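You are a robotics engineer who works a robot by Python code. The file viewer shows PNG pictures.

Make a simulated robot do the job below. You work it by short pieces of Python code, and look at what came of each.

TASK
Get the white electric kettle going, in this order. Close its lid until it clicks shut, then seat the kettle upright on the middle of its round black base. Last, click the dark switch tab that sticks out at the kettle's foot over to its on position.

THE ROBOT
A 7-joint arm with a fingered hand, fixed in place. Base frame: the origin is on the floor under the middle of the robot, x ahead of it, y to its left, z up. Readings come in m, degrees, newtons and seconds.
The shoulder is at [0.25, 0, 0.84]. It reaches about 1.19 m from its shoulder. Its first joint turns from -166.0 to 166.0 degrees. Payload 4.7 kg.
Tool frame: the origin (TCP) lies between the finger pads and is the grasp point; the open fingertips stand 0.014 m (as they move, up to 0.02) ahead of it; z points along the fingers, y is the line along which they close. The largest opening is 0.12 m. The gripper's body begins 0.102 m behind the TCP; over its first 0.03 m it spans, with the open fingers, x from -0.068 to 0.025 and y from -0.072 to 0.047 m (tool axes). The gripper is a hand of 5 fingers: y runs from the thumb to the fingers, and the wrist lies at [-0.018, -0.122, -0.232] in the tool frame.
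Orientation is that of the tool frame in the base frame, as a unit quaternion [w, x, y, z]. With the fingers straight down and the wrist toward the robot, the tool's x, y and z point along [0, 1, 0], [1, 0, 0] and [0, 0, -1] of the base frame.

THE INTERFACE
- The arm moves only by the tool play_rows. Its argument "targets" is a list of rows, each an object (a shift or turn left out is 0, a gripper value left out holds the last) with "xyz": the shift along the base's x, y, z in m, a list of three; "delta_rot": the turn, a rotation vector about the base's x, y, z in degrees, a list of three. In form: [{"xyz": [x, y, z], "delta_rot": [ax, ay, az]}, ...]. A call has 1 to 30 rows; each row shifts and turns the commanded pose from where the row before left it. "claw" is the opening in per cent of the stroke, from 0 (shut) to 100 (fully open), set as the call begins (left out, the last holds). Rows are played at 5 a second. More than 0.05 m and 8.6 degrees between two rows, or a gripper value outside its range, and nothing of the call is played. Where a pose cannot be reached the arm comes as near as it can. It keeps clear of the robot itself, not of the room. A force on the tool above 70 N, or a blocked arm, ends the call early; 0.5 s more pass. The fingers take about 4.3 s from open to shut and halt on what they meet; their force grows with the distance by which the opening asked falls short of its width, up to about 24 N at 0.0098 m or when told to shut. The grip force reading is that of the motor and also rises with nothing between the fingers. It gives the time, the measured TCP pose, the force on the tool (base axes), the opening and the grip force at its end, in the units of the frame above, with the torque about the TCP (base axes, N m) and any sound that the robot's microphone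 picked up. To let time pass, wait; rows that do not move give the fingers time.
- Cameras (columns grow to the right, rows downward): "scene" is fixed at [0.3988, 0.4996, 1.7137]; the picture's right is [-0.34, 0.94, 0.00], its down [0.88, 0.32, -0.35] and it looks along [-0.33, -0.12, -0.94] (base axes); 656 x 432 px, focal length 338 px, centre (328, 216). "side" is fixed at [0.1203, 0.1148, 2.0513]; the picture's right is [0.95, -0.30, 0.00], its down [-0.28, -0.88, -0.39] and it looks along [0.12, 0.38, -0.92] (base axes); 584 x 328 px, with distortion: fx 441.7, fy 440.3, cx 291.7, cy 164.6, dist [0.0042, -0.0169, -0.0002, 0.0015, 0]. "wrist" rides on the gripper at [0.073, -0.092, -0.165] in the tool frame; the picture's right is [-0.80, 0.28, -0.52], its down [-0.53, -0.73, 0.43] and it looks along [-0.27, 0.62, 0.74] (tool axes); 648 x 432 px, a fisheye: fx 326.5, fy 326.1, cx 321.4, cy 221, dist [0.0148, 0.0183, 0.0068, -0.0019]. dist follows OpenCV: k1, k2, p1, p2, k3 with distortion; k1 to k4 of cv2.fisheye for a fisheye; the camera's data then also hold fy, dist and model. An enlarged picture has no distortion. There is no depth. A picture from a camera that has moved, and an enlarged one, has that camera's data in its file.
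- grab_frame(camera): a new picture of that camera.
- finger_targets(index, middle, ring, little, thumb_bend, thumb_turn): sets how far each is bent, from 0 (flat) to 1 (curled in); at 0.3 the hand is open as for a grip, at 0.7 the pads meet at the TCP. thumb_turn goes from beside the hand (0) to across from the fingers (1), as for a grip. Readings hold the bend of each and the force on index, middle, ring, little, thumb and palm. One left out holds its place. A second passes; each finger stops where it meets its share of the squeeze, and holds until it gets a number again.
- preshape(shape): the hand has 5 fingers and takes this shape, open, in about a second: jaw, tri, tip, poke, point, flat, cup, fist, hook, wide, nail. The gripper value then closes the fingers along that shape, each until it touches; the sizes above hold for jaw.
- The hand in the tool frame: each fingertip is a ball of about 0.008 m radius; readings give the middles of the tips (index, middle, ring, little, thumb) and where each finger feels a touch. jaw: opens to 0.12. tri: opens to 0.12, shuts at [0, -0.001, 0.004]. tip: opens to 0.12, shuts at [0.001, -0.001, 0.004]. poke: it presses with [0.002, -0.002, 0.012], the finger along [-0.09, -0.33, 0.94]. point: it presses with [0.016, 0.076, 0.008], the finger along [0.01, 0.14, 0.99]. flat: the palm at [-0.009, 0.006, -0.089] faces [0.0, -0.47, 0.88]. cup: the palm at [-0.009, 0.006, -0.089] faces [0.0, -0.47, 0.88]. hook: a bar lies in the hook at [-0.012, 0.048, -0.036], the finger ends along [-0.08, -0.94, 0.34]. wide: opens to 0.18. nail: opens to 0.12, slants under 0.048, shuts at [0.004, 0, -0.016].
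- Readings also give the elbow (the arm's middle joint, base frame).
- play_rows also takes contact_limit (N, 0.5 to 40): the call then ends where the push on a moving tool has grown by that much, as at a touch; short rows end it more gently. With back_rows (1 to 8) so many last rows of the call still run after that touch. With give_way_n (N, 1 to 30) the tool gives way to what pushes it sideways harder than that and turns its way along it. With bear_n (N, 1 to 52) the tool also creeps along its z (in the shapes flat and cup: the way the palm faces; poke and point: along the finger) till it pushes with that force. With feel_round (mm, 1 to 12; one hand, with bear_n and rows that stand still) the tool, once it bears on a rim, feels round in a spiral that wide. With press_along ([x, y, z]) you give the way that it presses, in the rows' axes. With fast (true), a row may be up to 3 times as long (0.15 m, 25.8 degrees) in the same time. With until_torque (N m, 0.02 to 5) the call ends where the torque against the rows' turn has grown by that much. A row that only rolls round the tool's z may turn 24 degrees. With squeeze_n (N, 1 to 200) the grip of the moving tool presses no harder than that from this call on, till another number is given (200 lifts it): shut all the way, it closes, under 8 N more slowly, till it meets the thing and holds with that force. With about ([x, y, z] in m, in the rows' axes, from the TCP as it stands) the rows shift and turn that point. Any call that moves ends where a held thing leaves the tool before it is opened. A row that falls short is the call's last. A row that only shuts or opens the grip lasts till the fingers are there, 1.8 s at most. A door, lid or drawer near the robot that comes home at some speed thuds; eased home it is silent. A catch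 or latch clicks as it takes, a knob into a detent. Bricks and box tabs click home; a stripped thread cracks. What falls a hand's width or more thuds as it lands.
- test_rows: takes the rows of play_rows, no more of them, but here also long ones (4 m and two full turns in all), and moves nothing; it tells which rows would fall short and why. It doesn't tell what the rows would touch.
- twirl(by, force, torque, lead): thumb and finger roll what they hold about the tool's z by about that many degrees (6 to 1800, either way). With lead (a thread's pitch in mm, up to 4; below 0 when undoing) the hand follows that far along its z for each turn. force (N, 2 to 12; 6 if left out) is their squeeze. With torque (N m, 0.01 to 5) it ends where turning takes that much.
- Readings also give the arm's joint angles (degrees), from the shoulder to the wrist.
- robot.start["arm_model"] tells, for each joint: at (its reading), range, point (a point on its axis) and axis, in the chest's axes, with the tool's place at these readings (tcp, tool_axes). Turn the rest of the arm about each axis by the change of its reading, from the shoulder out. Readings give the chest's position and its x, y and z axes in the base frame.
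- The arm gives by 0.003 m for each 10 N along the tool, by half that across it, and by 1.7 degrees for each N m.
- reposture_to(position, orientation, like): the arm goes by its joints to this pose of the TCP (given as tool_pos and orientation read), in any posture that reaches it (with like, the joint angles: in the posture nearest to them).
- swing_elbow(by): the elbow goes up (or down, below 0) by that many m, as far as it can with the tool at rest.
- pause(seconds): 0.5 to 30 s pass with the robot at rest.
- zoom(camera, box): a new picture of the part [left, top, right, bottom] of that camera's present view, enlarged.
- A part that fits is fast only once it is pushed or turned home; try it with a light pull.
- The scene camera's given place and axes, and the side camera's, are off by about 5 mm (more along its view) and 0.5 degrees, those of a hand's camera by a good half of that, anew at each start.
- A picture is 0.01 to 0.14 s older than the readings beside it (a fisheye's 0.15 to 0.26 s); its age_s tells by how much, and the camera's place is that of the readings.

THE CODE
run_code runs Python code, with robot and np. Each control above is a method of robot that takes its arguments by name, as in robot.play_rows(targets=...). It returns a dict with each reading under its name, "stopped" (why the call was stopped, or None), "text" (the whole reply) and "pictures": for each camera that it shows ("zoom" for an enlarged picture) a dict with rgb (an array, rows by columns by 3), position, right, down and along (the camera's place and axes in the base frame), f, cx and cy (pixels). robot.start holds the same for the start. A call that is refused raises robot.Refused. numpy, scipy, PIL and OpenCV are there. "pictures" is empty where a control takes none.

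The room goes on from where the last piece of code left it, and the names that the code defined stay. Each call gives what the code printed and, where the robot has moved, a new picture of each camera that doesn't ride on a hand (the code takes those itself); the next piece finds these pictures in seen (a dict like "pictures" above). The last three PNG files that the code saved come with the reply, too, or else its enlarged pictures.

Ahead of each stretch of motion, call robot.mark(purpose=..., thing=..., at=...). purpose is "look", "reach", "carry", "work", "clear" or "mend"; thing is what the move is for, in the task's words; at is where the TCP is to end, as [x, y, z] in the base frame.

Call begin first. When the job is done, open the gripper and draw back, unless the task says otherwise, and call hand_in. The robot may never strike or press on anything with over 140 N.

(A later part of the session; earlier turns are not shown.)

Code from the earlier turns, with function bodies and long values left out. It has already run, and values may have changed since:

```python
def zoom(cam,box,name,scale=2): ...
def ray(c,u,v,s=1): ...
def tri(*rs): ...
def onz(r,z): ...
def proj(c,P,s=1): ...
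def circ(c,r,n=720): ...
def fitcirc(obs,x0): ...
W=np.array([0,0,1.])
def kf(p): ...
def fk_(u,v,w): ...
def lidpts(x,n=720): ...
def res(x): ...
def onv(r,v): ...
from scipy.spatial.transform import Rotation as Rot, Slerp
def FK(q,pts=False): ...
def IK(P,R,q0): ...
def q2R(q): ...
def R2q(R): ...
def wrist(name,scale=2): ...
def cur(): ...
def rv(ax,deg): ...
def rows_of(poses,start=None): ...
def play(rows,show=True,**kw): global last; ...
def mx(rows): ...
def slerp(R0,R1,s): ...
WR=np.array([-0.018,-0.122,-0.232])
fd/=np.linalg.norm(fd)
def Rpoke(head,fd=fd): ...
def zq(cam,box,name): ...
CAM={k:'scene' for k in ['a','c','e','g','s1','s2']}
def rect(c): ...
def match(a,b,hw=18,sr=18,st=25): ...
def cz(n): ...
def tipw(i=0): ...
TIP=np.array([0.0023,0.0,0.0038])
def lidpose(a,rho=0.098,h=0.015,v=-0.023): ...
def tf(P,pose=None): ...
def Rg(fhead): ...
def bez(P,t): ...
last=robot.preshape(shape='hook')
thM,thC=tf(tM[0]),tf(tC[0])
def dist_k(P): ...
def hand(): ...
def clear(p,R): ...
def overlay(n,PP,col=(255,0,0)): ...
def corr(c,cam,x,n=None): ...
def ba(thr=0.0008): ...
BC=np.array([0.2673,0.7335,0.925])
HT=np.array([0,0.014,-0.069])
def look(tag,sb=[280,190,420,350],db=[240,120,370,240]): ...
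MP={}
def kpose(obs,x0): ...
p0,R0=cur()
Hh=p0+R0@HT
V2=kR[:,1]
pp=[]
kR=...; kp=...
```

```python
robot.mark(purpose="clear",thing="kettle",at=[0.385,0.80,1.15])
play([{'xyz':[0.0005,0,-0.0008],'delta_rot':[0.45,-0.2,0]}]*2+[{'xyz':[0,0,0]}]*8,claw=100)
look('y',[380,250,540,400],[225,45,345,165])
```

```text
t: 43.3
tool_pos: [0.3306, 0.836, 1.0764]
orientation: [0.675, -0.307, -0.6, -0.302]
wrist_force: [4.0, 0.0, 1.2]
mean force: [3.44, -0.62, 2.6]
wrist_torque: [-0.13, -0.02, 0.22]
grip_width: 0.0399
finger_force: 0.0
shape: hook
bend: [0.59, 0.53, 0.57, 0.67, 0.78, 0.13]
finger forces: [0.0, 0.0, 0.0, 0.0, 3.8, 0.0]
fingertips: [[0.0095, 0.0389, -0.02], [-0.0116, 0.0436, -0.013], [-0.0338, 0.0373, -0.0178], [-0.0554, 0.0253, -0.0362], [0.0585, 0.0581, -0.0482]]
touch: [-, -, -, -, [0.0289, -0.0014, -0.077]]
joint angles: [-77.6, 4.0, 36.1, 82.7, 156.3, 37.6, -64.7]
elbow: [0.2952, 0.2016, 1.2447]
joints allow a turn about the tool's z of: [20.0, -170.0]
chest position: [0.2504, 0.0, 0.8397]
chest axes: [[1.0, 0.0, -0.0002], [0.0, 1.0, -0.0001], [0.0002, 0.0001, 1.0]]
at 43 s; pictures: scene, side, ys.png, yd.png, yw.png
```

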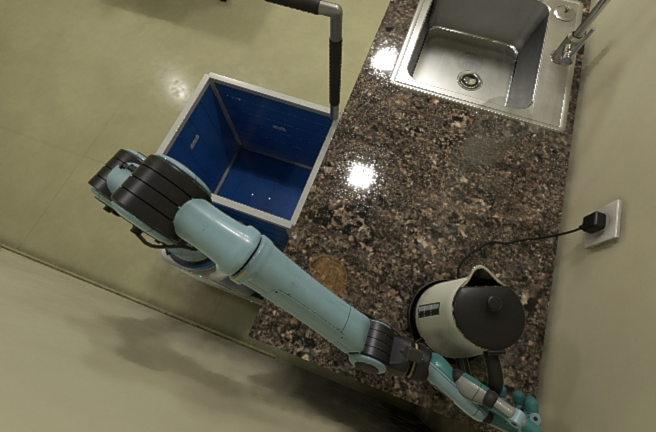

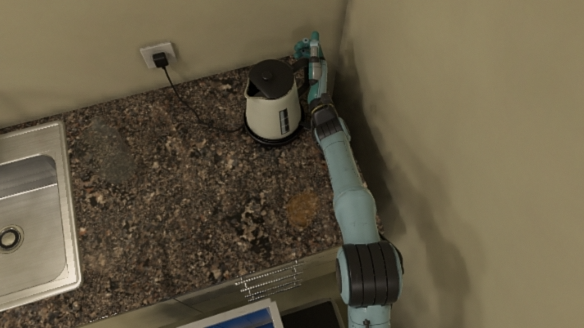

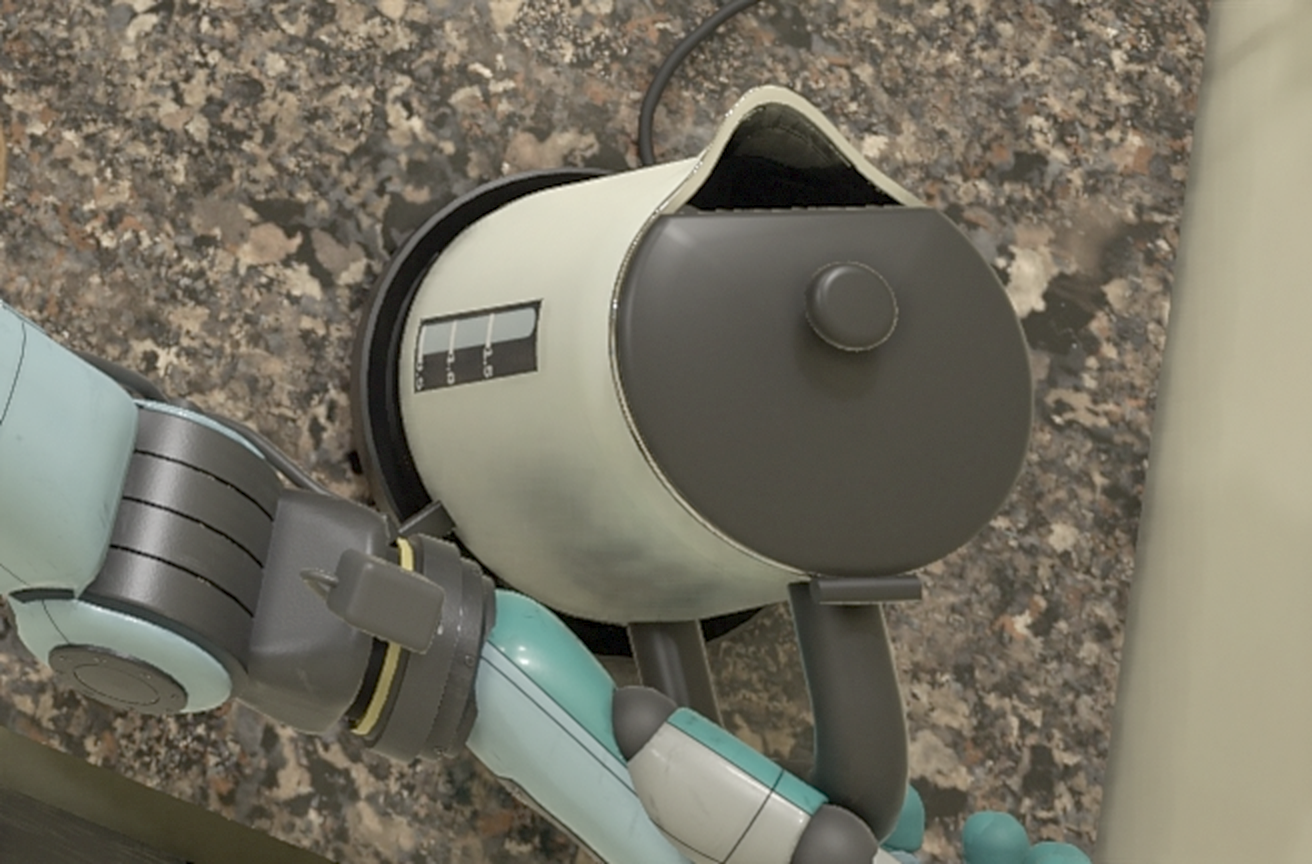

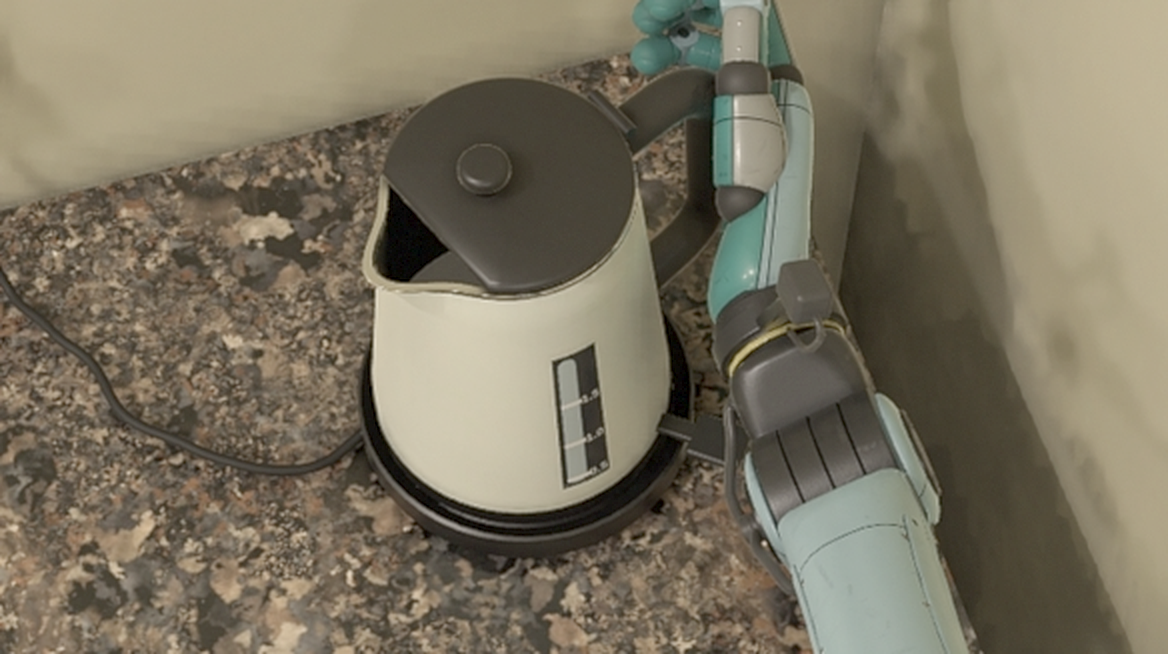

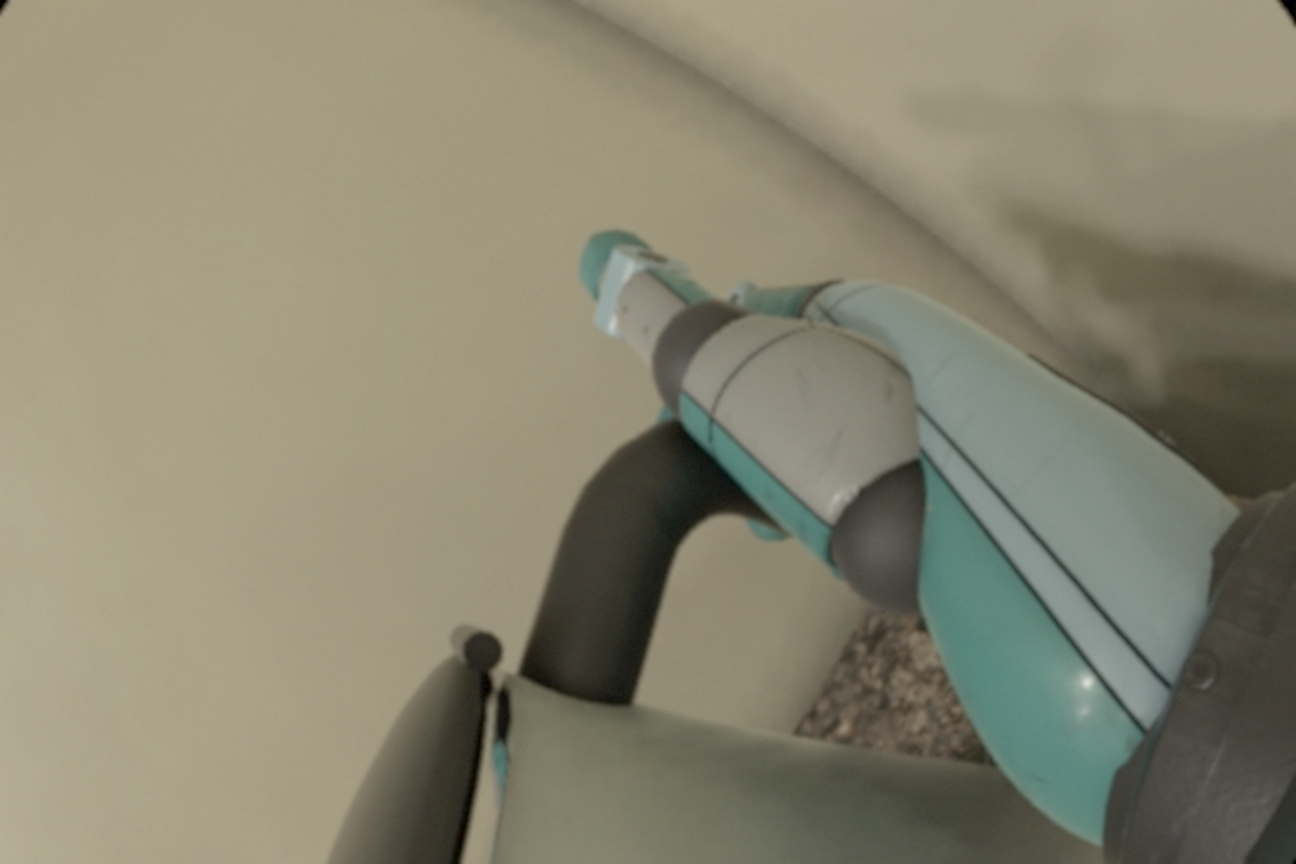

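```python
kp,kR=kpose({'ys':{'knob':(858,306),'hn':(812,590),'hf':(920,586),'ln':(660,213),'lf':(936,208),'g1':(542,299),'g2':(537,369),'g3':(414,392),'g4':(421,320)},
 'yd':{'knob':(484,165),'hn':(630,130),'hf':(591,92),'ln':(492,291),'lf':(384,174),'g1':(552,361),'g2':(595,342),'g3':(608,468),'g4':(563,489),'t2':(686,453),'t1':(703,416)}},np.r_[BC,0,0,0.2])
K0=kp.copy();ha=np.arctan2(kR[1,0],kR[0,0]);U=np.array([np.cos(ha),np.sin(ha),0]);V=np.array([-np.sin(ha),np.cos(ha),0])
tabk=np.mean([MP[k] for k in ('t1','t2','t3','t4')],0);TAB=fk_(*tabk);RAD=(TAB-K0)*[1,1,0];RAD/=np.linalg.norm(RAD);TAN=np.cross(W,RAD);print(TAB,RAD)
hook_hand=hand();
def poke_hand():
    S=[s for s in hook_hand if s[0] in('palm','thenar','cam')]
    def seg(n,a,b,r):
        for s in np.linspace(0,1,4):S.append((n,np.array(a)*(1-s)+np.array(b)*s,r))
    S.append(('tip',TIP,0.008));seg('idx',(0.002,0.007,-0.013),(0.005,0.018,-0.042),0.012);seg('idx2',(0.005,0.018,-0.042),(0.011,0.033,-0.092),0.014)
    for x,y in [(-0.012,0.036),(-0.035,0.031),(-0.056,0.021)]:
        seg('f',(x,y,-0.09),(x,y-0.006,-0.042),0.013);seg('f',(x,y-0.006,-0.042),(x,y-0.035,-0.035),0.012)
    seg('th',(0.003,-0.026,-0.035),(0,-0.052,-0.065),0.015);seg('th',(0,-0.052,-0.065),thC,0.017)
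    return S
EX=[('flange',np.array([-0.018,-0.07,-0.165]),0.045),('wrist',WR,0.07)]
HH={'hook':hook_hand+EX+[('kn',np.array([x,0.075,-0.06]),0.014) for x in (0.01,-0.012,-0.035)],'poke':poke_hand()+EX}
def clr(p,R,sh):
    d=[(min(dist_k(p+R@c))-r,n) for n,c,r in HH[sh]];a=min(d)
    return round(float(a[0]),3),a[1],'wall',round(float(0.547-max((p+R@c)[0]+r for n,c,r in HH[sh])),3),round(float(0.94-max((p+R@c)[1]+r for n,c,r in HH[sh])),3)
for head in (50,65,80,95):
    for lean in (0,12):
        R=rv(TAN,lean+1e-6)@Rpoke(head);p=TAB+RAD*0.003-R@TIP
        q,e=IK(p,R,last['joint angles']);print(head,lean,clr(p,R,'poke'),np.round(q),round(e,4),np.degrees(Rot.from_matrix(R@cur()[1].T).magnitude()).round())
```

```text
foot [0.2656 0.7341 0.9277] up [0.0001 0.0015 1.    ] tilt 0.1 handle heading 21.7 rms 2.0
[0.3514 0.6652 0.95  ] [ 0.7794 -0.6265  0.    ]
50 0 (0.025, 'idx2', 'wall', 0.13, 0.262) [-89. -12.  35.  93. 112. -30. -88.] 0.0001 91.0
50 12 (0.027, 'tip', 'wall', 0.115, 0.267) [-85. -19.  44.  91. 111. -20. -79.] 0.0002 79.0
65 0 (0.024, 'idx2', 'wall', 0.119, 0.259) [ -83.  -11.   29.   99.  119.  -12. -107.] 0.0001 91.0
65 12 (0.027, 'tip', 'wall', 0.105, 0.266) [-79. -20.  45.  94. 119.  -2. -99.] 0.0002 80.0
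80 0 (0.023, 'idx2', 'wall', 0.113, 0.253) [-77.   2.   6. 113.  71.   8. -70.] 0.0011 93.0
80 12 (0.027, 'tip', 'wall', 0.088, 0.26) [-73. -10.  30. 103. 107.  17. -98.] 0.0001 82.0
95 0 (0.023, 'idx2', 'wall', 0.064, 0.248) [-71.  -4.  22. 100.  72.  25. -81.] 0.0003 97.0
95 12 (0.027, 'tip', 'wall', 0.038, 0.255) [-67.  -8.  32.  98.  94.  33. -98.] 0.0001 87.0
at 43 s; pictures: none, as the robot has not moved
```

```python
fd2=np.array([-0.06,-0.17,0.98]);fd2/=np.linalg.norm(fd2)
Rs=rv(TAN,6)@Rpoke(88,fd2);ps=TAB+RAD*0.003-Rs@TIP
print(clr(ps,Rs,'poke'),IK(ps,Rs,last['joint angles']),Rs@fd)
p0,R0=cur();pa=ps+W*0.055
N=22;path=[];q=last['joint angles']
for i in range(1,N+1):
    t=i/N; s=0.5*t+0.5*(1-np.cos(np.pi*t))/2
    sr=np.clip((t-0.12)/0.83,0,1); sr=0.5*sr+0.5*(1-np.cos(np.pi*sr))/2
    R=slerp(R0,Rs,sr);p=bez([p0,p0+[0.065,0.005,0.04],[0.40,0.86,1.29],[0.40,0.64,1.24],pa+[0.01,-0.008,0.09],pa],s)
    path.append((p,R));q,e=IK(p,R,q);print(i,p,np.round(q),clr(p,R,'hook'),clr(p,R,'poke')[:2])
rows=rows_of(path);print(mx(rows));print(robot.test_rows(targets=rows+[{'xyz':[0,0,-0.065]}])['text'])
```

```text
(0.022, 'idx2', 'wall', 0.078, 0.246) (array([-73.0536,  -0.5421,  16.7319, 101.0163,  52.2768,  22.2286,
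       -54.2219]), np.float64(0.0004964374891258656)) [-0.0542 -0.1001 -0.9935]
1 [0.3384 0.8367 1.0823] [-77.   4.  35.  82. 155.  37. -63.] (0.003, 'palm', 'wall', 0.09, 0.077) (-0.009, 'th')
2 [0.3469 0.8374 1.0911] [-76.   5.  35.  82. 153.  37. -61.] (0.01, 'palm', 'wall', 0.082, 0.076) (-0.008, 'th')
3 [0.3555 0.8378 1.1031] [-75.   5.  33.  81. 150.  36. -59.] (0.02, 'palm', 'wall', 0.071, 0.075) (-0.021, 'th')
4 [0.3638 0.837  1.118 ] [-74.   5.  31.  81. 143.  34. -56.] (0.032, 'palm', 'wall', 0.057, 0.076) (-0.008, 'th')
5 [0.3715 0.8343 1.1353] [-72.   6.  28.  80. 135.  32. -51.] (0.038, 'tip3', 'wall', 0.043, 0.078) (-0.003, 'f')
6 [0.3782 0.8287 1.1535] [-71.   7.  25.  80. 126.  31. -46.] (0.046, 'tip3', 'wall', 0.029, 0.082) (0.006, 'f')
7 [0.3836 0.8196 1.171 ] [-70.   7.  21.  81. 115.  31. -40.] (0.059, 'tip3', 'wall', 0.016, 0.09) (0.023, 'f')
8 [0.3875 0.8066 1.1862] [-68.   7.  17.  81. 104.  31. -35.] (0.072, 'tip3', 'wall', 0.006, 0.102) (0.04, 'f')
9 [0.39   0.7899 1.1971] [-67.   7.  15.  81.  94.  32. -30.] (0.084, 'tip3', 'wall', -0.002, 0.117) (0.059, 'f')
10 [0.391  0.7704 1.2026] [-66.   6.  13.  82.  85.  34. -27.] (0.095, 'tip3', 'wall', -0.007, 0.133) (0.077, 'f')
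11 [0.3906 0.7492 1.2018] [-65.   5.  11.  83.  78.  36. -26.] (0.098, 'tip2', 'wall', -0.009, 0.149) (0.085, 'tip')
12 [0.3888 0.728  1.1946] [-65.   4.  11.  84.  71.  37. -26.] (0.098, 'tip2', 'wall', -0.007, 0.166) (0.077, 'tip')
13 [0.386  0.7083 1.1814] [-65.   2.  10.  86.  66.  38. -28.] (0.094, 'tip1', 'wall', -0.002, 0.181) (0.068, 'tip')
14 [0.3824 0.6915 1.1634] [-65.   1.  11.  88.  62.  39. -30.] (0.084, 'tip1', 'wall', 0.005, 0.193) (0.059, 'tip')
15 [0.3783 0.6782 1.142 ] [-66.  -1.  11.  90.  58.  38. -33.] (0.071, 'tip0', 'wall', 0.015, 0.203) (0.054, 'tip')
16 [0.374  0.6689 1.1187] [-67.  -2.  12.  91.  54.  37. -35.] (0.056, 'tip0', 'wall', 0.026, 0.209) (0.053, 'tip')
17 [0.3698 0.6632 1.0952] [-68.  -2.  12.  93.  51.  35. -37.] (0.039, 'tip4', 'wall', 0.037, 0.211) (0.049, 'tip')
18 [0.3659 0.6604 1.0727] [-69.  -2.  13.  94.  48.  33. -39.] (0.012, 'tip4', 'wall', 0.049, 0.211) (0.044, 'tip')
19 [0.3626 0.6598 1.0524] [-71.  -2.  13.  95.  44.  31. -40.] (-0.005, 'tip4', 'wall', 0.06, 0.21) (0.04, 'tip')
20 [0.3599 0.6603 1.0347] [-72.  -2.  14.  96.  42.  30. -40.] (-0.016, 'tip4', 'wall', 0.069, 0.208) (0.035, 'idx')
21 [0.3579 0.6613 1.02  ] [-73.  -2.  14.  96.  40.  28. -40.] (-0.024, 'tip4', 'wall', 0.076, 0.206) (0.03, 'idx')
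22 [0.3565 0.6623 1.0083] [-73.  -2.  15.  97.  41.  27. -42.] (-0.027, 'tip4', 'wall', 0.078, 0.205) (0.027, 'idx')
(22, np.float64(0.02553411961192366), np.float64(6.606743745700425))
every row is in reach
fingertips at the last pose, as now bent (base frame): [[0.351, 0.696, 0.972], [0.372, 0.701, 0.963], [0.394, 0.694, 0.963], [0.418, 0.677, 0.975], [0.308, 0.708, 1.011]]
at 43 s; pictures: scene, side
```

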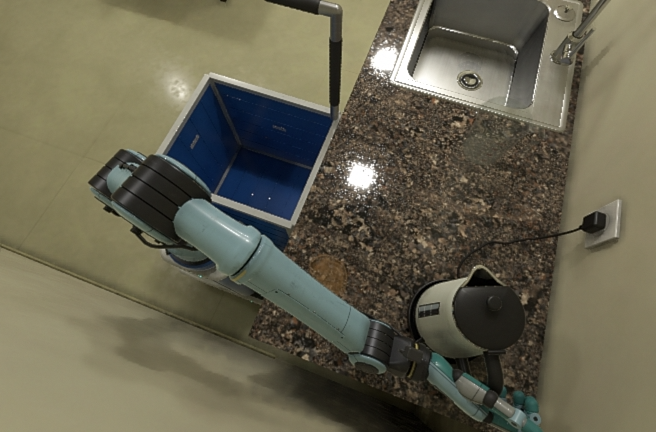

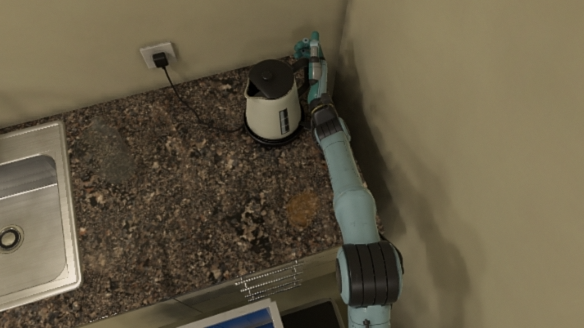

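```python
Rs=rv(TAN,6)@Rpoke(85,fd2);ps=TAB+RAD*0.003-Rs@TIP;pa=ps+W*0.055
N=20;path=[];q=last['joint angles']
for i in range(1,N+1):
    t=i/N; s=0.5*t+0.5*(1-np.cos(np.pi*t))/2
    sr=np.clip((t-0.14)/0.81,0,1); sr=0.5*sr+0.5*(1-np.cos(np.pi*sr))/2
    R=slerp(R0,Rs,sr);p=bez([p0,p0+[0.06,0.0,0.05],[0.31,0.86,1.30],[0.335,0.63,1.25],pa+[0.01,-0.012,0.09],pa],s)
    path.append((p,R));q,e=IK(p,R,q);print(i,p,np.round(q),clr(p,R,'hook'),clr(p,R,'poke')[:2])
rows=rows_of(path);print(mx(rows));print(robot.test_rows(targets=rows+[{'xyz':[0,0,-0.065]}])['text'])
```

```text
1 [0.338  0.8361 1.0843] [-77.   4.  35.  82. 155.  37. -63.] (0.003, 'palm', 'wall', 0.091, 0.077) (-0.009, 'th')
2 [0.3444 0.8363 1.0959] [-76.   4.  34.  82. 153.  36. -61.] (0.008, 'palm', 'wall', 0.084, 0.077) (-0.013, 'th')
3 [0.349  0.8359 1.1114] [-76.   4.  33.  82. 150.  35. -59.] (0.014, 'palm', 'wall', 0.078, 0.077) (-0.018, 'th')
4 [0.3514 0.834  1.1302] [-75.   4.  31.  81. 144.  32. -56.] (0.022, 'palm', 'wall', 0.07, 0.079) (0.001, 'f')
5 [0.3515 0.8293 1.151 ] [-74.   4.  27.  81. 136.  30. -52.] (0.025, 'tip3', 'wall', 0.063, 0.083) (-0.007, 'f')
6 [0.3497 0.8208 1.1717] [-73.   5.  23.  82. 125.  28. -46.] (0.031, 'tip3', 'wall', 0.057, 0.09) (-0.001, 'f')
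7 [0.3469 0.8076 1.1901] [-73.   5.  19.  83. 113.  27. -39.] (0.041, 'tip3', 'wall', 0.053, 0.102) (0.019, 'f')
8 [0.3441 0.7898 1.2037] [-72.   5.  15.  85. 100.  27. -32.] (0.056, 'tip3', 'wall', 0.049, 0.119) (0.038, 'f')
9 [0.342  0.7682 1.2106] [-71.   4.  12.  86.  88.  28. -26.] (0.07, 'tip3', 'wall', 0.047, 0.137) (0.054, 'f')
10 [0.3413 0.7447 1.2096] [-70.   3.  10.  87.  77.  30. -23.] (0.082, 'tip2', 'wall', 0.045, 0.156) (0.064, 'f')
11 [0.3422 0.7211 1.2006] [-70.   1.   9.  89.  69.  32. -22.] (0.082, 'tip2', 'wall', 0.045, 0.174) (0.061, 'tip')
12 [0.3444 0.6998 1.1842] [-69.   0.   8.  91.  63.  33. -23.] (0.074, 'tip1', 'wall', 0.045, 0.19) (0.047, 'tip')
13 [0.3475 0.6823 1.1622] [-69.  -1.   8.  92.  58.  34. -25.] (0.062, 'tip1', 'wall', 0.047, 0.203) (0.035, 'tip')
14 [0.351  0.6696 1.1365] [-69.  -2.   9.  94.  53.  34. -28.] (0.048, 'tip0', 'wall', 0.051, 0.211) (0.035, 'tip')
15 [0.3541 0.6618 1.1095] [-70.  -2.   9.  95.  49.  33. -30.] (0.038, 'tip0', 'wall', 0.056, 0.215) (0.039, 'tip')
16 [0.3565 0.6582 1.0831] [-71.  -2.  10.  97.  45.  31. -32.] (0.022, 'tip4', 'wall', 0.063, 0.215) (0.04, 'tip')
17 [0.3578 0.6576 1.059 ] [-72.  -2.  10.  97.  42.  29. -34.] (-0.005, 'tip4', 'wall', 0.07, 0.213) (0.038, 'tip')
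18 [0.3581 0.6587 1.0383] [-73.  -1.  11.  98.  38.  28. -34.] (-0.014, 'tip4', 'wall', 0.078, 0.21) (0.035, 'idx')
19 [0.3576 0.6605 1.0214] [-74.  -1.  11.  99.  35.  26. -34.] (-0.023, 'tip4', 'wall', 0.085, 0.206) (0.031, 'idx')
20 [0.3565 0.6622 1.0083] [-74.  -1.  12.  99.  37.  25. -36.] (-0.026, 'tip4', 'wall', 0.086, 0.205) (0.028, 'idx')
(20, np.float64(0.028829191292844964), np.float64(7.355071310934949))
every row is in reach
fingertips at the last pose, as now bent (base frame): [[0.353, 0.696, 0.972], [0.374, 0.7, 0.963], [0.396, 0.691, 0.963], [0.418, 0.674, 0.974], [0.311, 0.711, 1.011]]
at 43 s; pictures: scene, side
```

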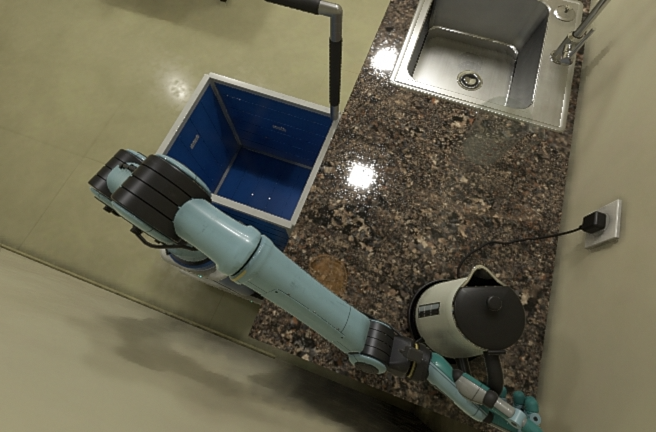

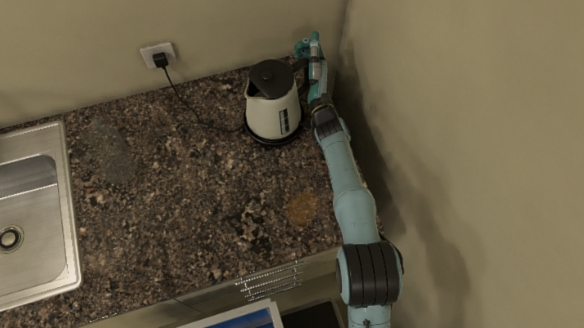

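```python
robot.mark(purpose="clear",thing="kettle",at=list(map(float,path[10][0])))
play(rows_of(path[:11]),show=False);print(last['tool_pos'],last['wrist_force'],last['stopped'],last.get('heard'),last['joint angles'])
robot.mark(purpose="reach",thing="switch tab",at=list(map(float,ps+W*0.012)))
last=robot.preshape(shape='poke');print(last['text'])
look('z',[370,250,540,400],[225,45,345,165])
```

```text
[0.3401, 0.7224, 1.2013] [-0.1, 0.7, 0.3] None None [-69.8, 1.1, 8.9, 88.8, 69.3, 31.5, -21.5]
t: 48.2
tool_pos: [0.3402, 0.7222, 1.2013]
orientation: [-0.4, 0.19, 0.867, 0.228]
wrist_force: [-0.1, -0.3, 0.1]
wrist_torque: [0.0, -0.01, 0.01]
grip_width: 0.0
finger_force: 0.0
shape: poke
bend: [0.69, 0.91, 0.92, 0.93, 1.0, 0.95]
finger forces: [0.1, 0.1, 0.0, 0.0, 0.1, 0.1]
fingertips: [[0.0032, 0.0051, 0.0054], [-0.0114, -0.0037, -0.0515], [-0.0302, -0.0081, -0.0596], [-0.0471, -0.0113, -0.0687], [0.0123, -0.0007, -0.0446]]
joint angles: [-69.8, 1.1, 8.9, 88.8, 69.3, 31.4, -21.5]
elbow: [0.2804, 0.0832, 1.3172]
chest position: [0.2504, 0.0, 0.8397]
chest axes: [[1.0, 0.0, -0.0001], [0.0, 1.0, -0.0001], [0.0001, 0.0001, 1.0]]
at 48 s; pictures: scene, side, zs.png, zd.png, zw.png
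```

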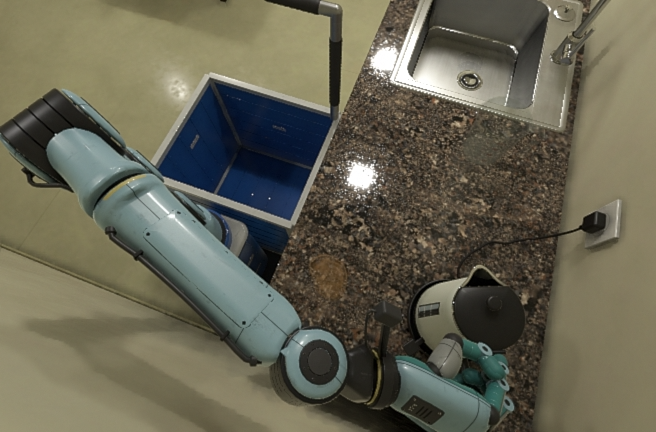

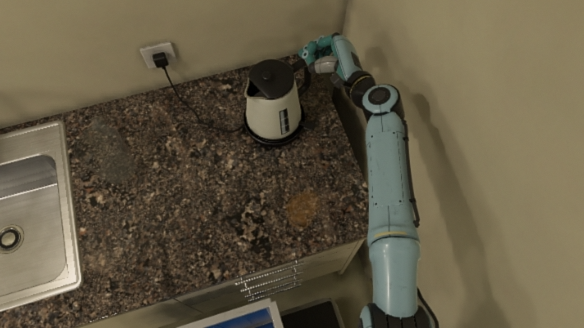

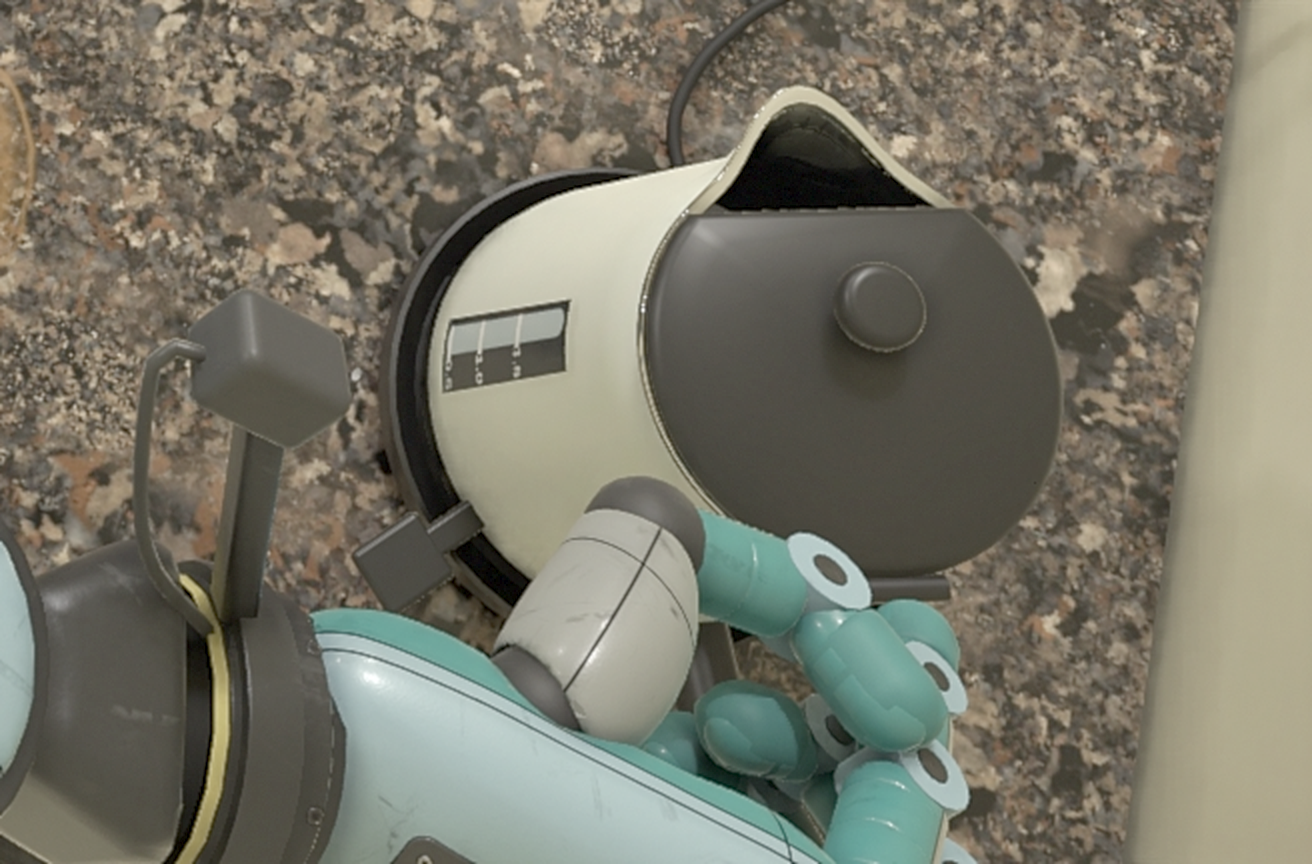

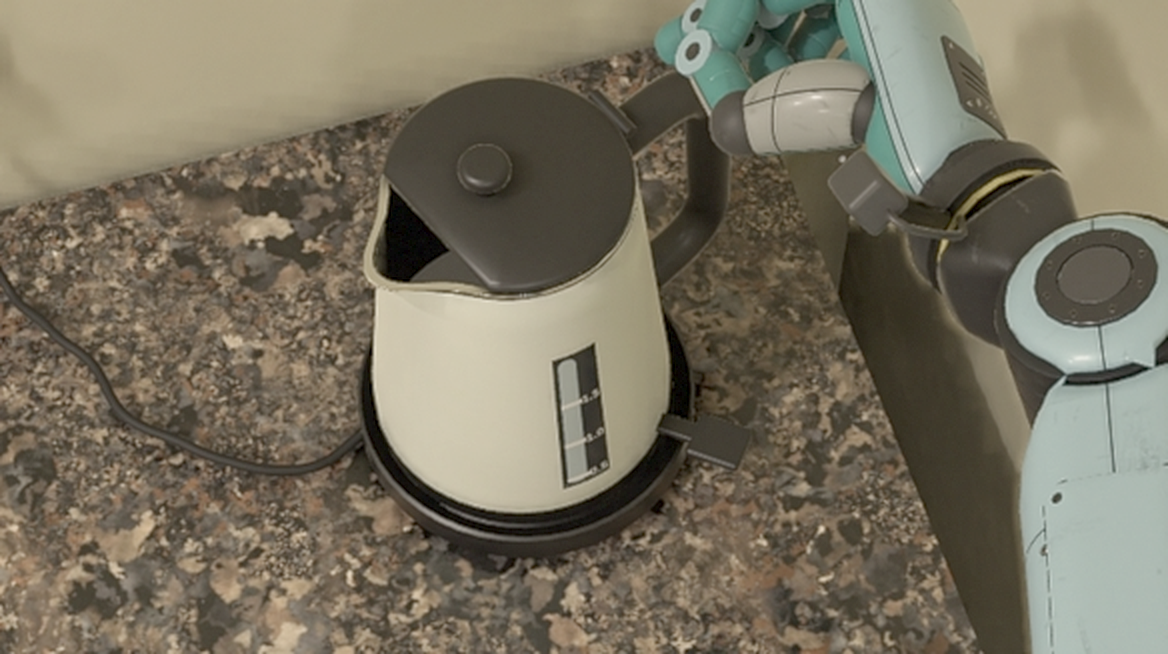

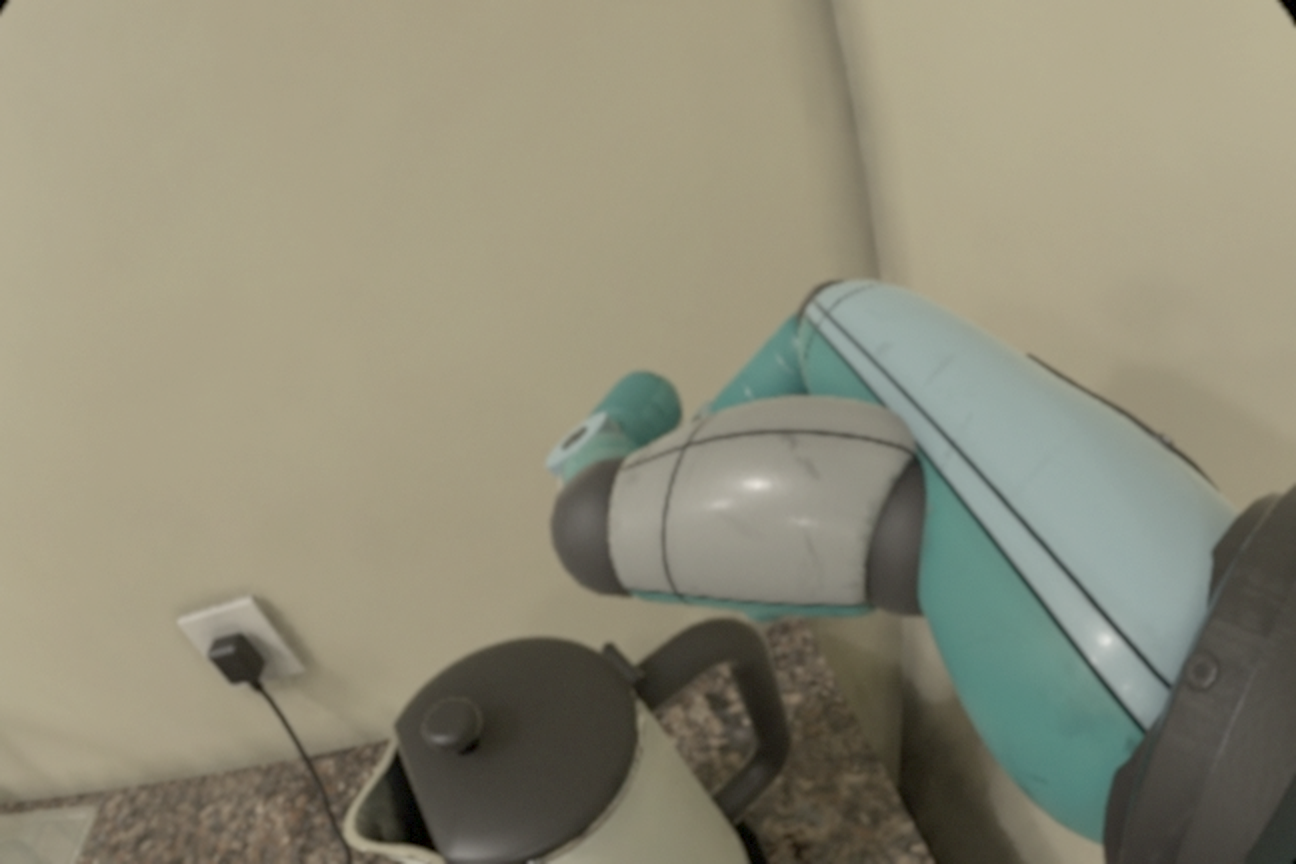

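```python
tt=[tri(ray(cz('zs'),*a,2),ray(cz('zd'),*b,2)) for a,b in [((455,573),(703,416)),((417,511),(686,453)),((393,615),(754,432)),((353,553),(736,470))]]
print(tt,np.mean([t[0] for t in tt],0),TAB)
def edge_dir(*ls):
    N=[np.cross(ray(cz(n),*a,2)[1],ray(cz(n),*b,2)[1]) for n,a,b in ls];N=np.array([n/np.linalg.norm(n) for n in N]);return np.linalg.svd(N)[2][-1]
print('tab dir',edge_dir(('w1b',(630,476),(1015,516)),('w1b',(550,814),(950,849)),('a',(408,650),(349,708)),('a',(360,600),(303,657))))
pp=path[11:]+[(ps+W*0.038,Rs),(ps+W*0.026,Rs)]
play(rows_of(pp))
print('tip-tab',tipw()-TAB)
look('A',[370,250,540,400],[250,80,350,170])
zoom('wrist',[255,245,365,345],'Az');CAM['Az']='wrist'
```

```text
[(array([0.3486, 0.6837, 0.9467]), [0.001, 0.001]), (array([0.333, 0.665, 0.948]), [0.001, 0.001]), (array([0.3701, 0.6656, 0.9493]), [0.0012, 0.0012]), (array([0.3546, 0.6471, 0.9489]), [0.0007, 0.0007])] [0.3516 0.6654 0.9482] [0.3514 0.6652 0.95  ]
tab dir [ 0.9001 -0.4308 -0.0645]
t: 51.0
tool_pos: [0.3576, 0.6596, 0.9789]
orientation: [-0.067, 0.042, 0.99, 0.119]
wrist_force: [-0.5, -0.2, -0.9]
wrist_torque: [0.0, -0.02, 0.01]
grip_width: 0.0
finger_force: 0.0
shape: poke
bend: [0.71, 0.93, 0.95, 0.96, 1.0, 1.0]
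finger forces: [0.0, 0.0, 0.0, 0.0, 0.1, 0.1]
fingertips: [[0.0029, 0.0005, 0.0045], [-0.0099, -0.0048, -0.0559], [-0.0299, -0.0093, -0.0658], [-0.0454, -0.0099, -0.0742], [0.0069, -0.004, -0.0488]]
joint angles: [-73.7, -2.3, 16.7, 99.7, 42.4, 22.0, -41.9]
elbow: [0.2745, 0.0904, 1.308]
joints allow a turn about the tool's z of: [0.0, -160.0]
chest position: [0.2504, 0.0, 0.8397]
chest axes: [[1.0, 0.0, -0.0001], [0.0, 1.0, -0.0001], [0.0001, 0.0001, 1.0]]
tip-tab [ 0.0028 -0.0038  0.0251]
Az (648, 648, 3) {'position': array([0.2951, 0.5354, 1.1264]), 'right': array([0.8858, 0.0866, 0.4558]), 'down': array([ 0.3986, -0.645 , -0.652 ]), 'along': array([ 0.2375,  0.7592, -0.6059]), 'f': 1815.3, 'cx': 392.4, 'cy': -110.1, 'age_s': 0.193}
at 51 s; pictures: scene, side, Ad.png, Aw.png, Az.png
```

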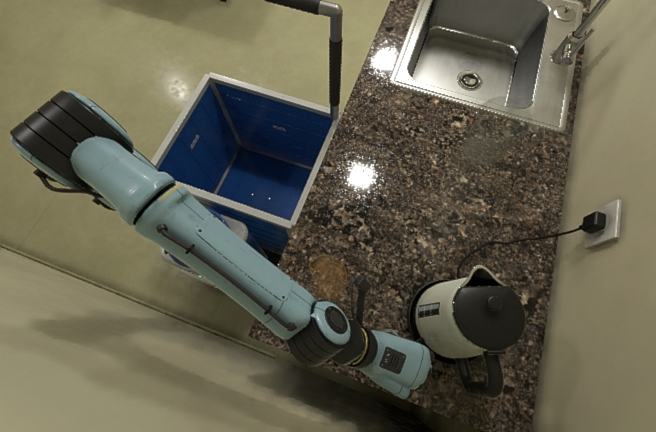

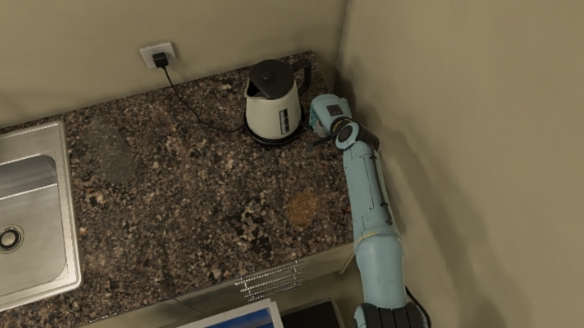

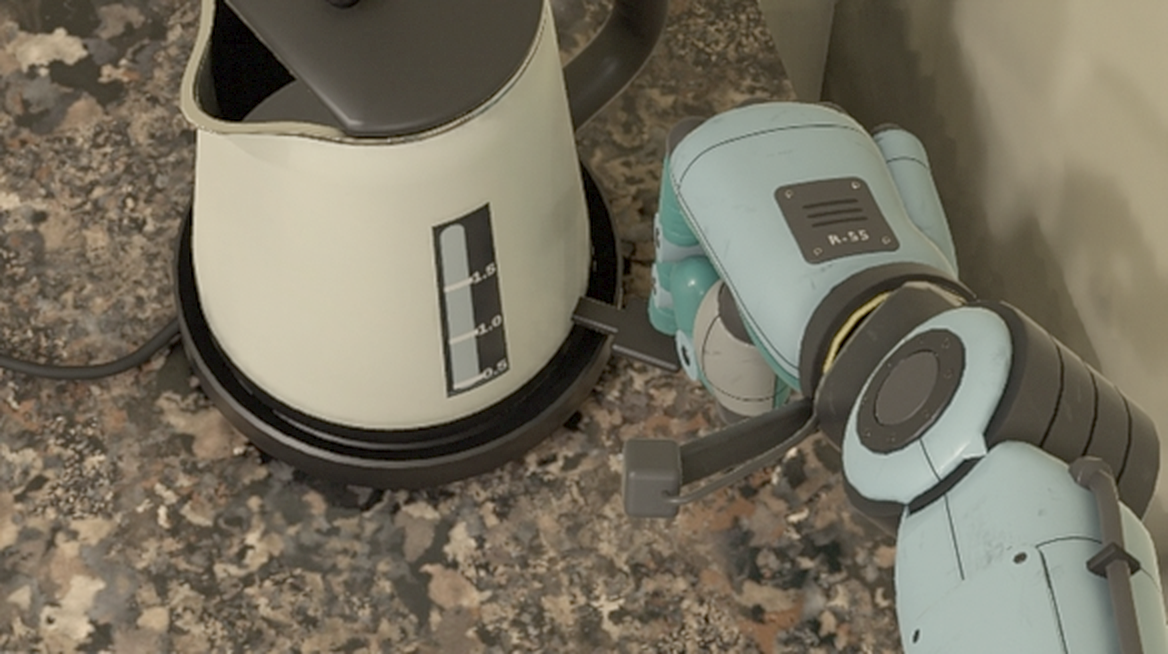

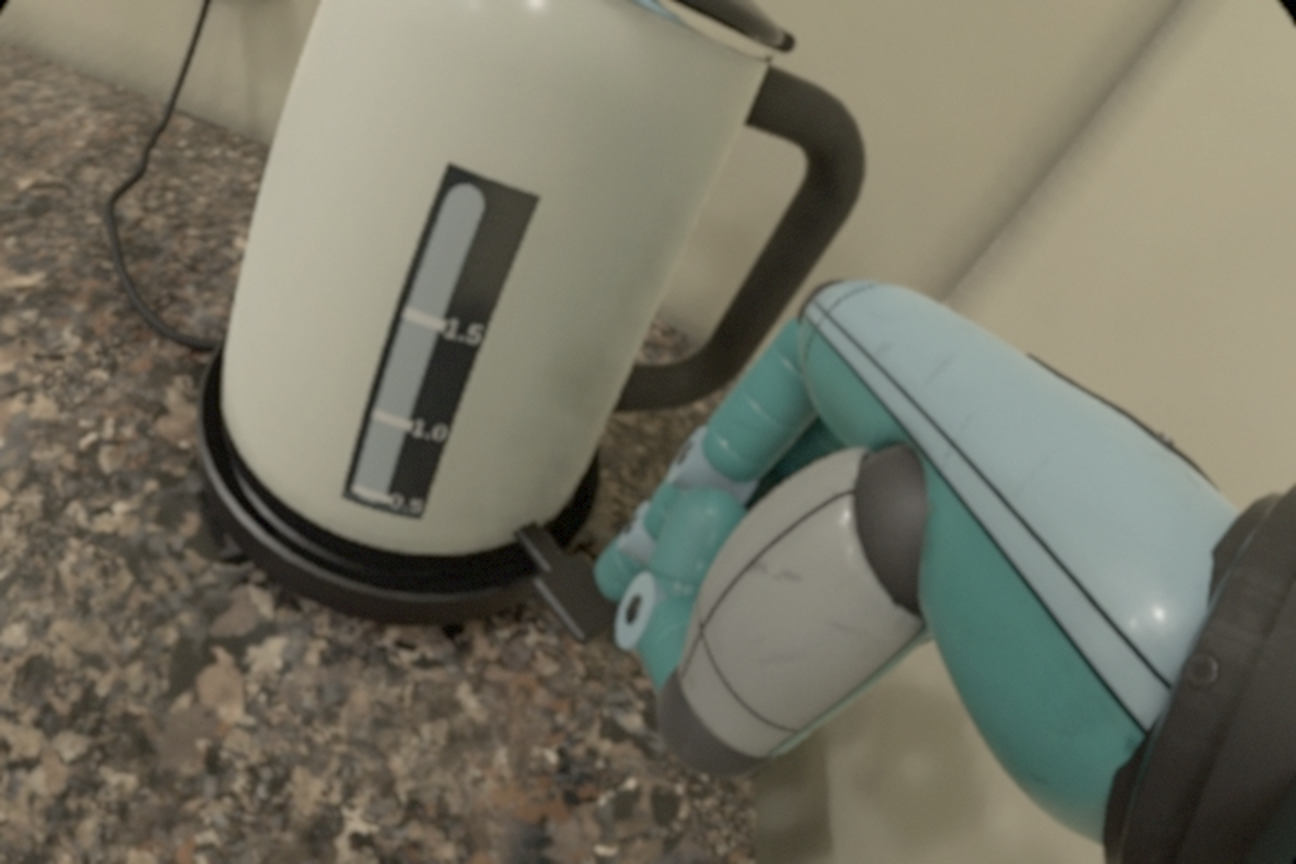

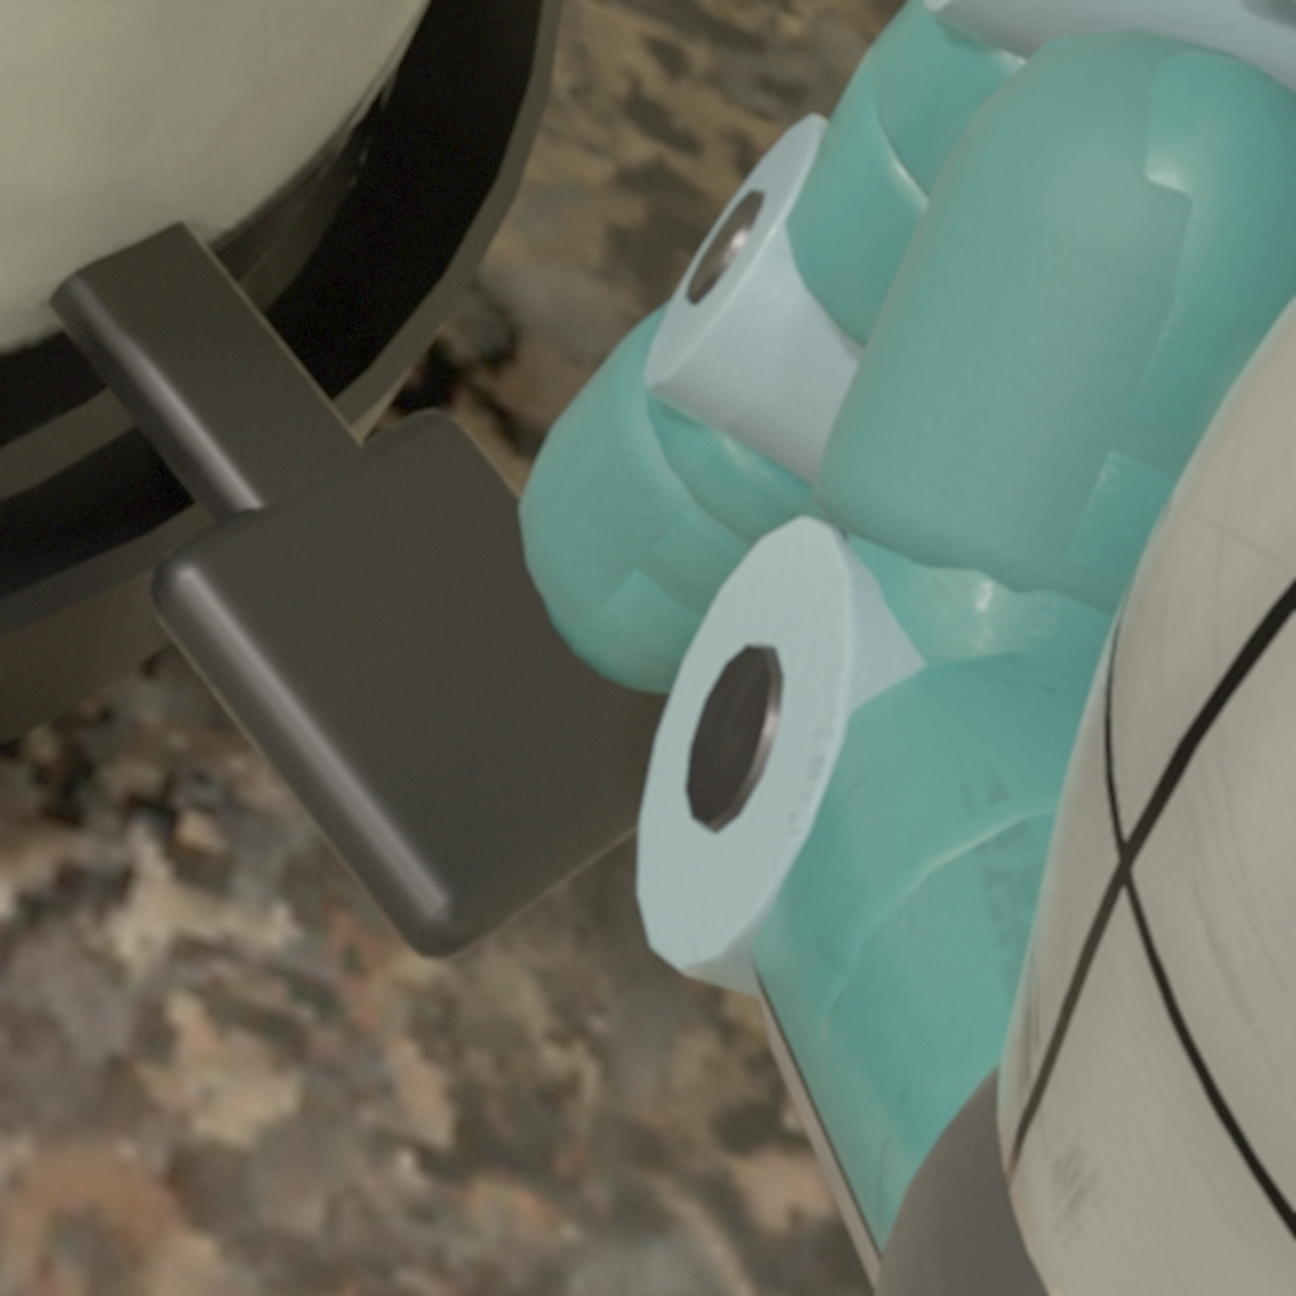

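```python
print(proj(cz('Az'),[fk_(*MP[k]) for k in ('t1','t2','t4')]+[tipw()],2))
robot.mark(purpose="work",thing="switch tab",at=list(map(float,cur()[0]-W*0.028-RAD*0.004)))
d1=-W*0.005-RAD*0.001;d2=-W*0.0025-RAD*0.0003
play([{'xyz':list(map(float,d1))}]*2+[{'xyz':list(map(float,d2))}]*10,contact_limit=7)
print('tip-tab',tipw()-TAB)
look('B',[370,250,540,400],[250,80,350,170])
zoom('wrist',[250,225,370,345],'Bz');CAM['Bz']='wrist'
```

```text
[[451.9472 388.2617]
 [168.0104 560.6928]
 [457.5541 931.3458]
 [667.675  495.3524]]
t: 53.8
tool_pos: [0.3544, 0.6642, 0.9527]
orientation: [-0.068, 0.042, 0.99, 0.119]
wrist_force: [0.2, -0.2, 1.0]
wrist_torque: [0.0, 0.01, 0.0]
grip_width: 0.0
finger_force: 0.0
shape: poke
bend: [0.71, 0.93, 0.95, 0.96, 1.0, 1.0]
finger forces: [0.9, 0.1, 0.1, 0.1, 0.0, 0.1]
fingertips: [[0.0025, -0.0001, 0.0028], [-0.0099, -0.0048, -0.0559], [-0.0299, -0.0093, -0.0658], [-0.0454, -0.0099, -0.0742], [0.0069, -0.004, -0.0488]]
touch: [[0.0061, 0.0041, 0.0129], -, -, -, -]
joint angles: [-74.1, -2.4, 19.7, 99.6, 47.2, 19.7, -46.8]
elbow: [0.2781, 0.0991, 1.3045]
joints allow a turn about the tool's z of: [0.0, -160.0]
chest position: [0.2504, 0.0, 0.8397]
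chest axes: [[1.0, 0.0001, -0.0001], [-0.0001, 1.0, -0.0001], [0.0001, 0.0001, 1.0]]
heard: click
stopped in row 11: the force on the tool changed by as much as was asked; the commanded pose now lies on the row's line, as far along as the tool got
tip-tab [ 0.0002 -0.0002  0.0004]
Bz (648, 648, 3) {'position': array([0.2932, 0.5414, 1.1017]), 'right': array([0.8861, 0.0871, 0.4553]), 'down': array([ 0.3985, -0.6447, -0.6523]), 'along': array([ 0.2367,  0.7595, -0.6059]), 'f': 1650.0, 'cx': 386.1, 'cy': -20.1, 'age_s': 0.207}
at 54 s; pictures: scene, side, Bd.png, Bw.png, Bz.png
```

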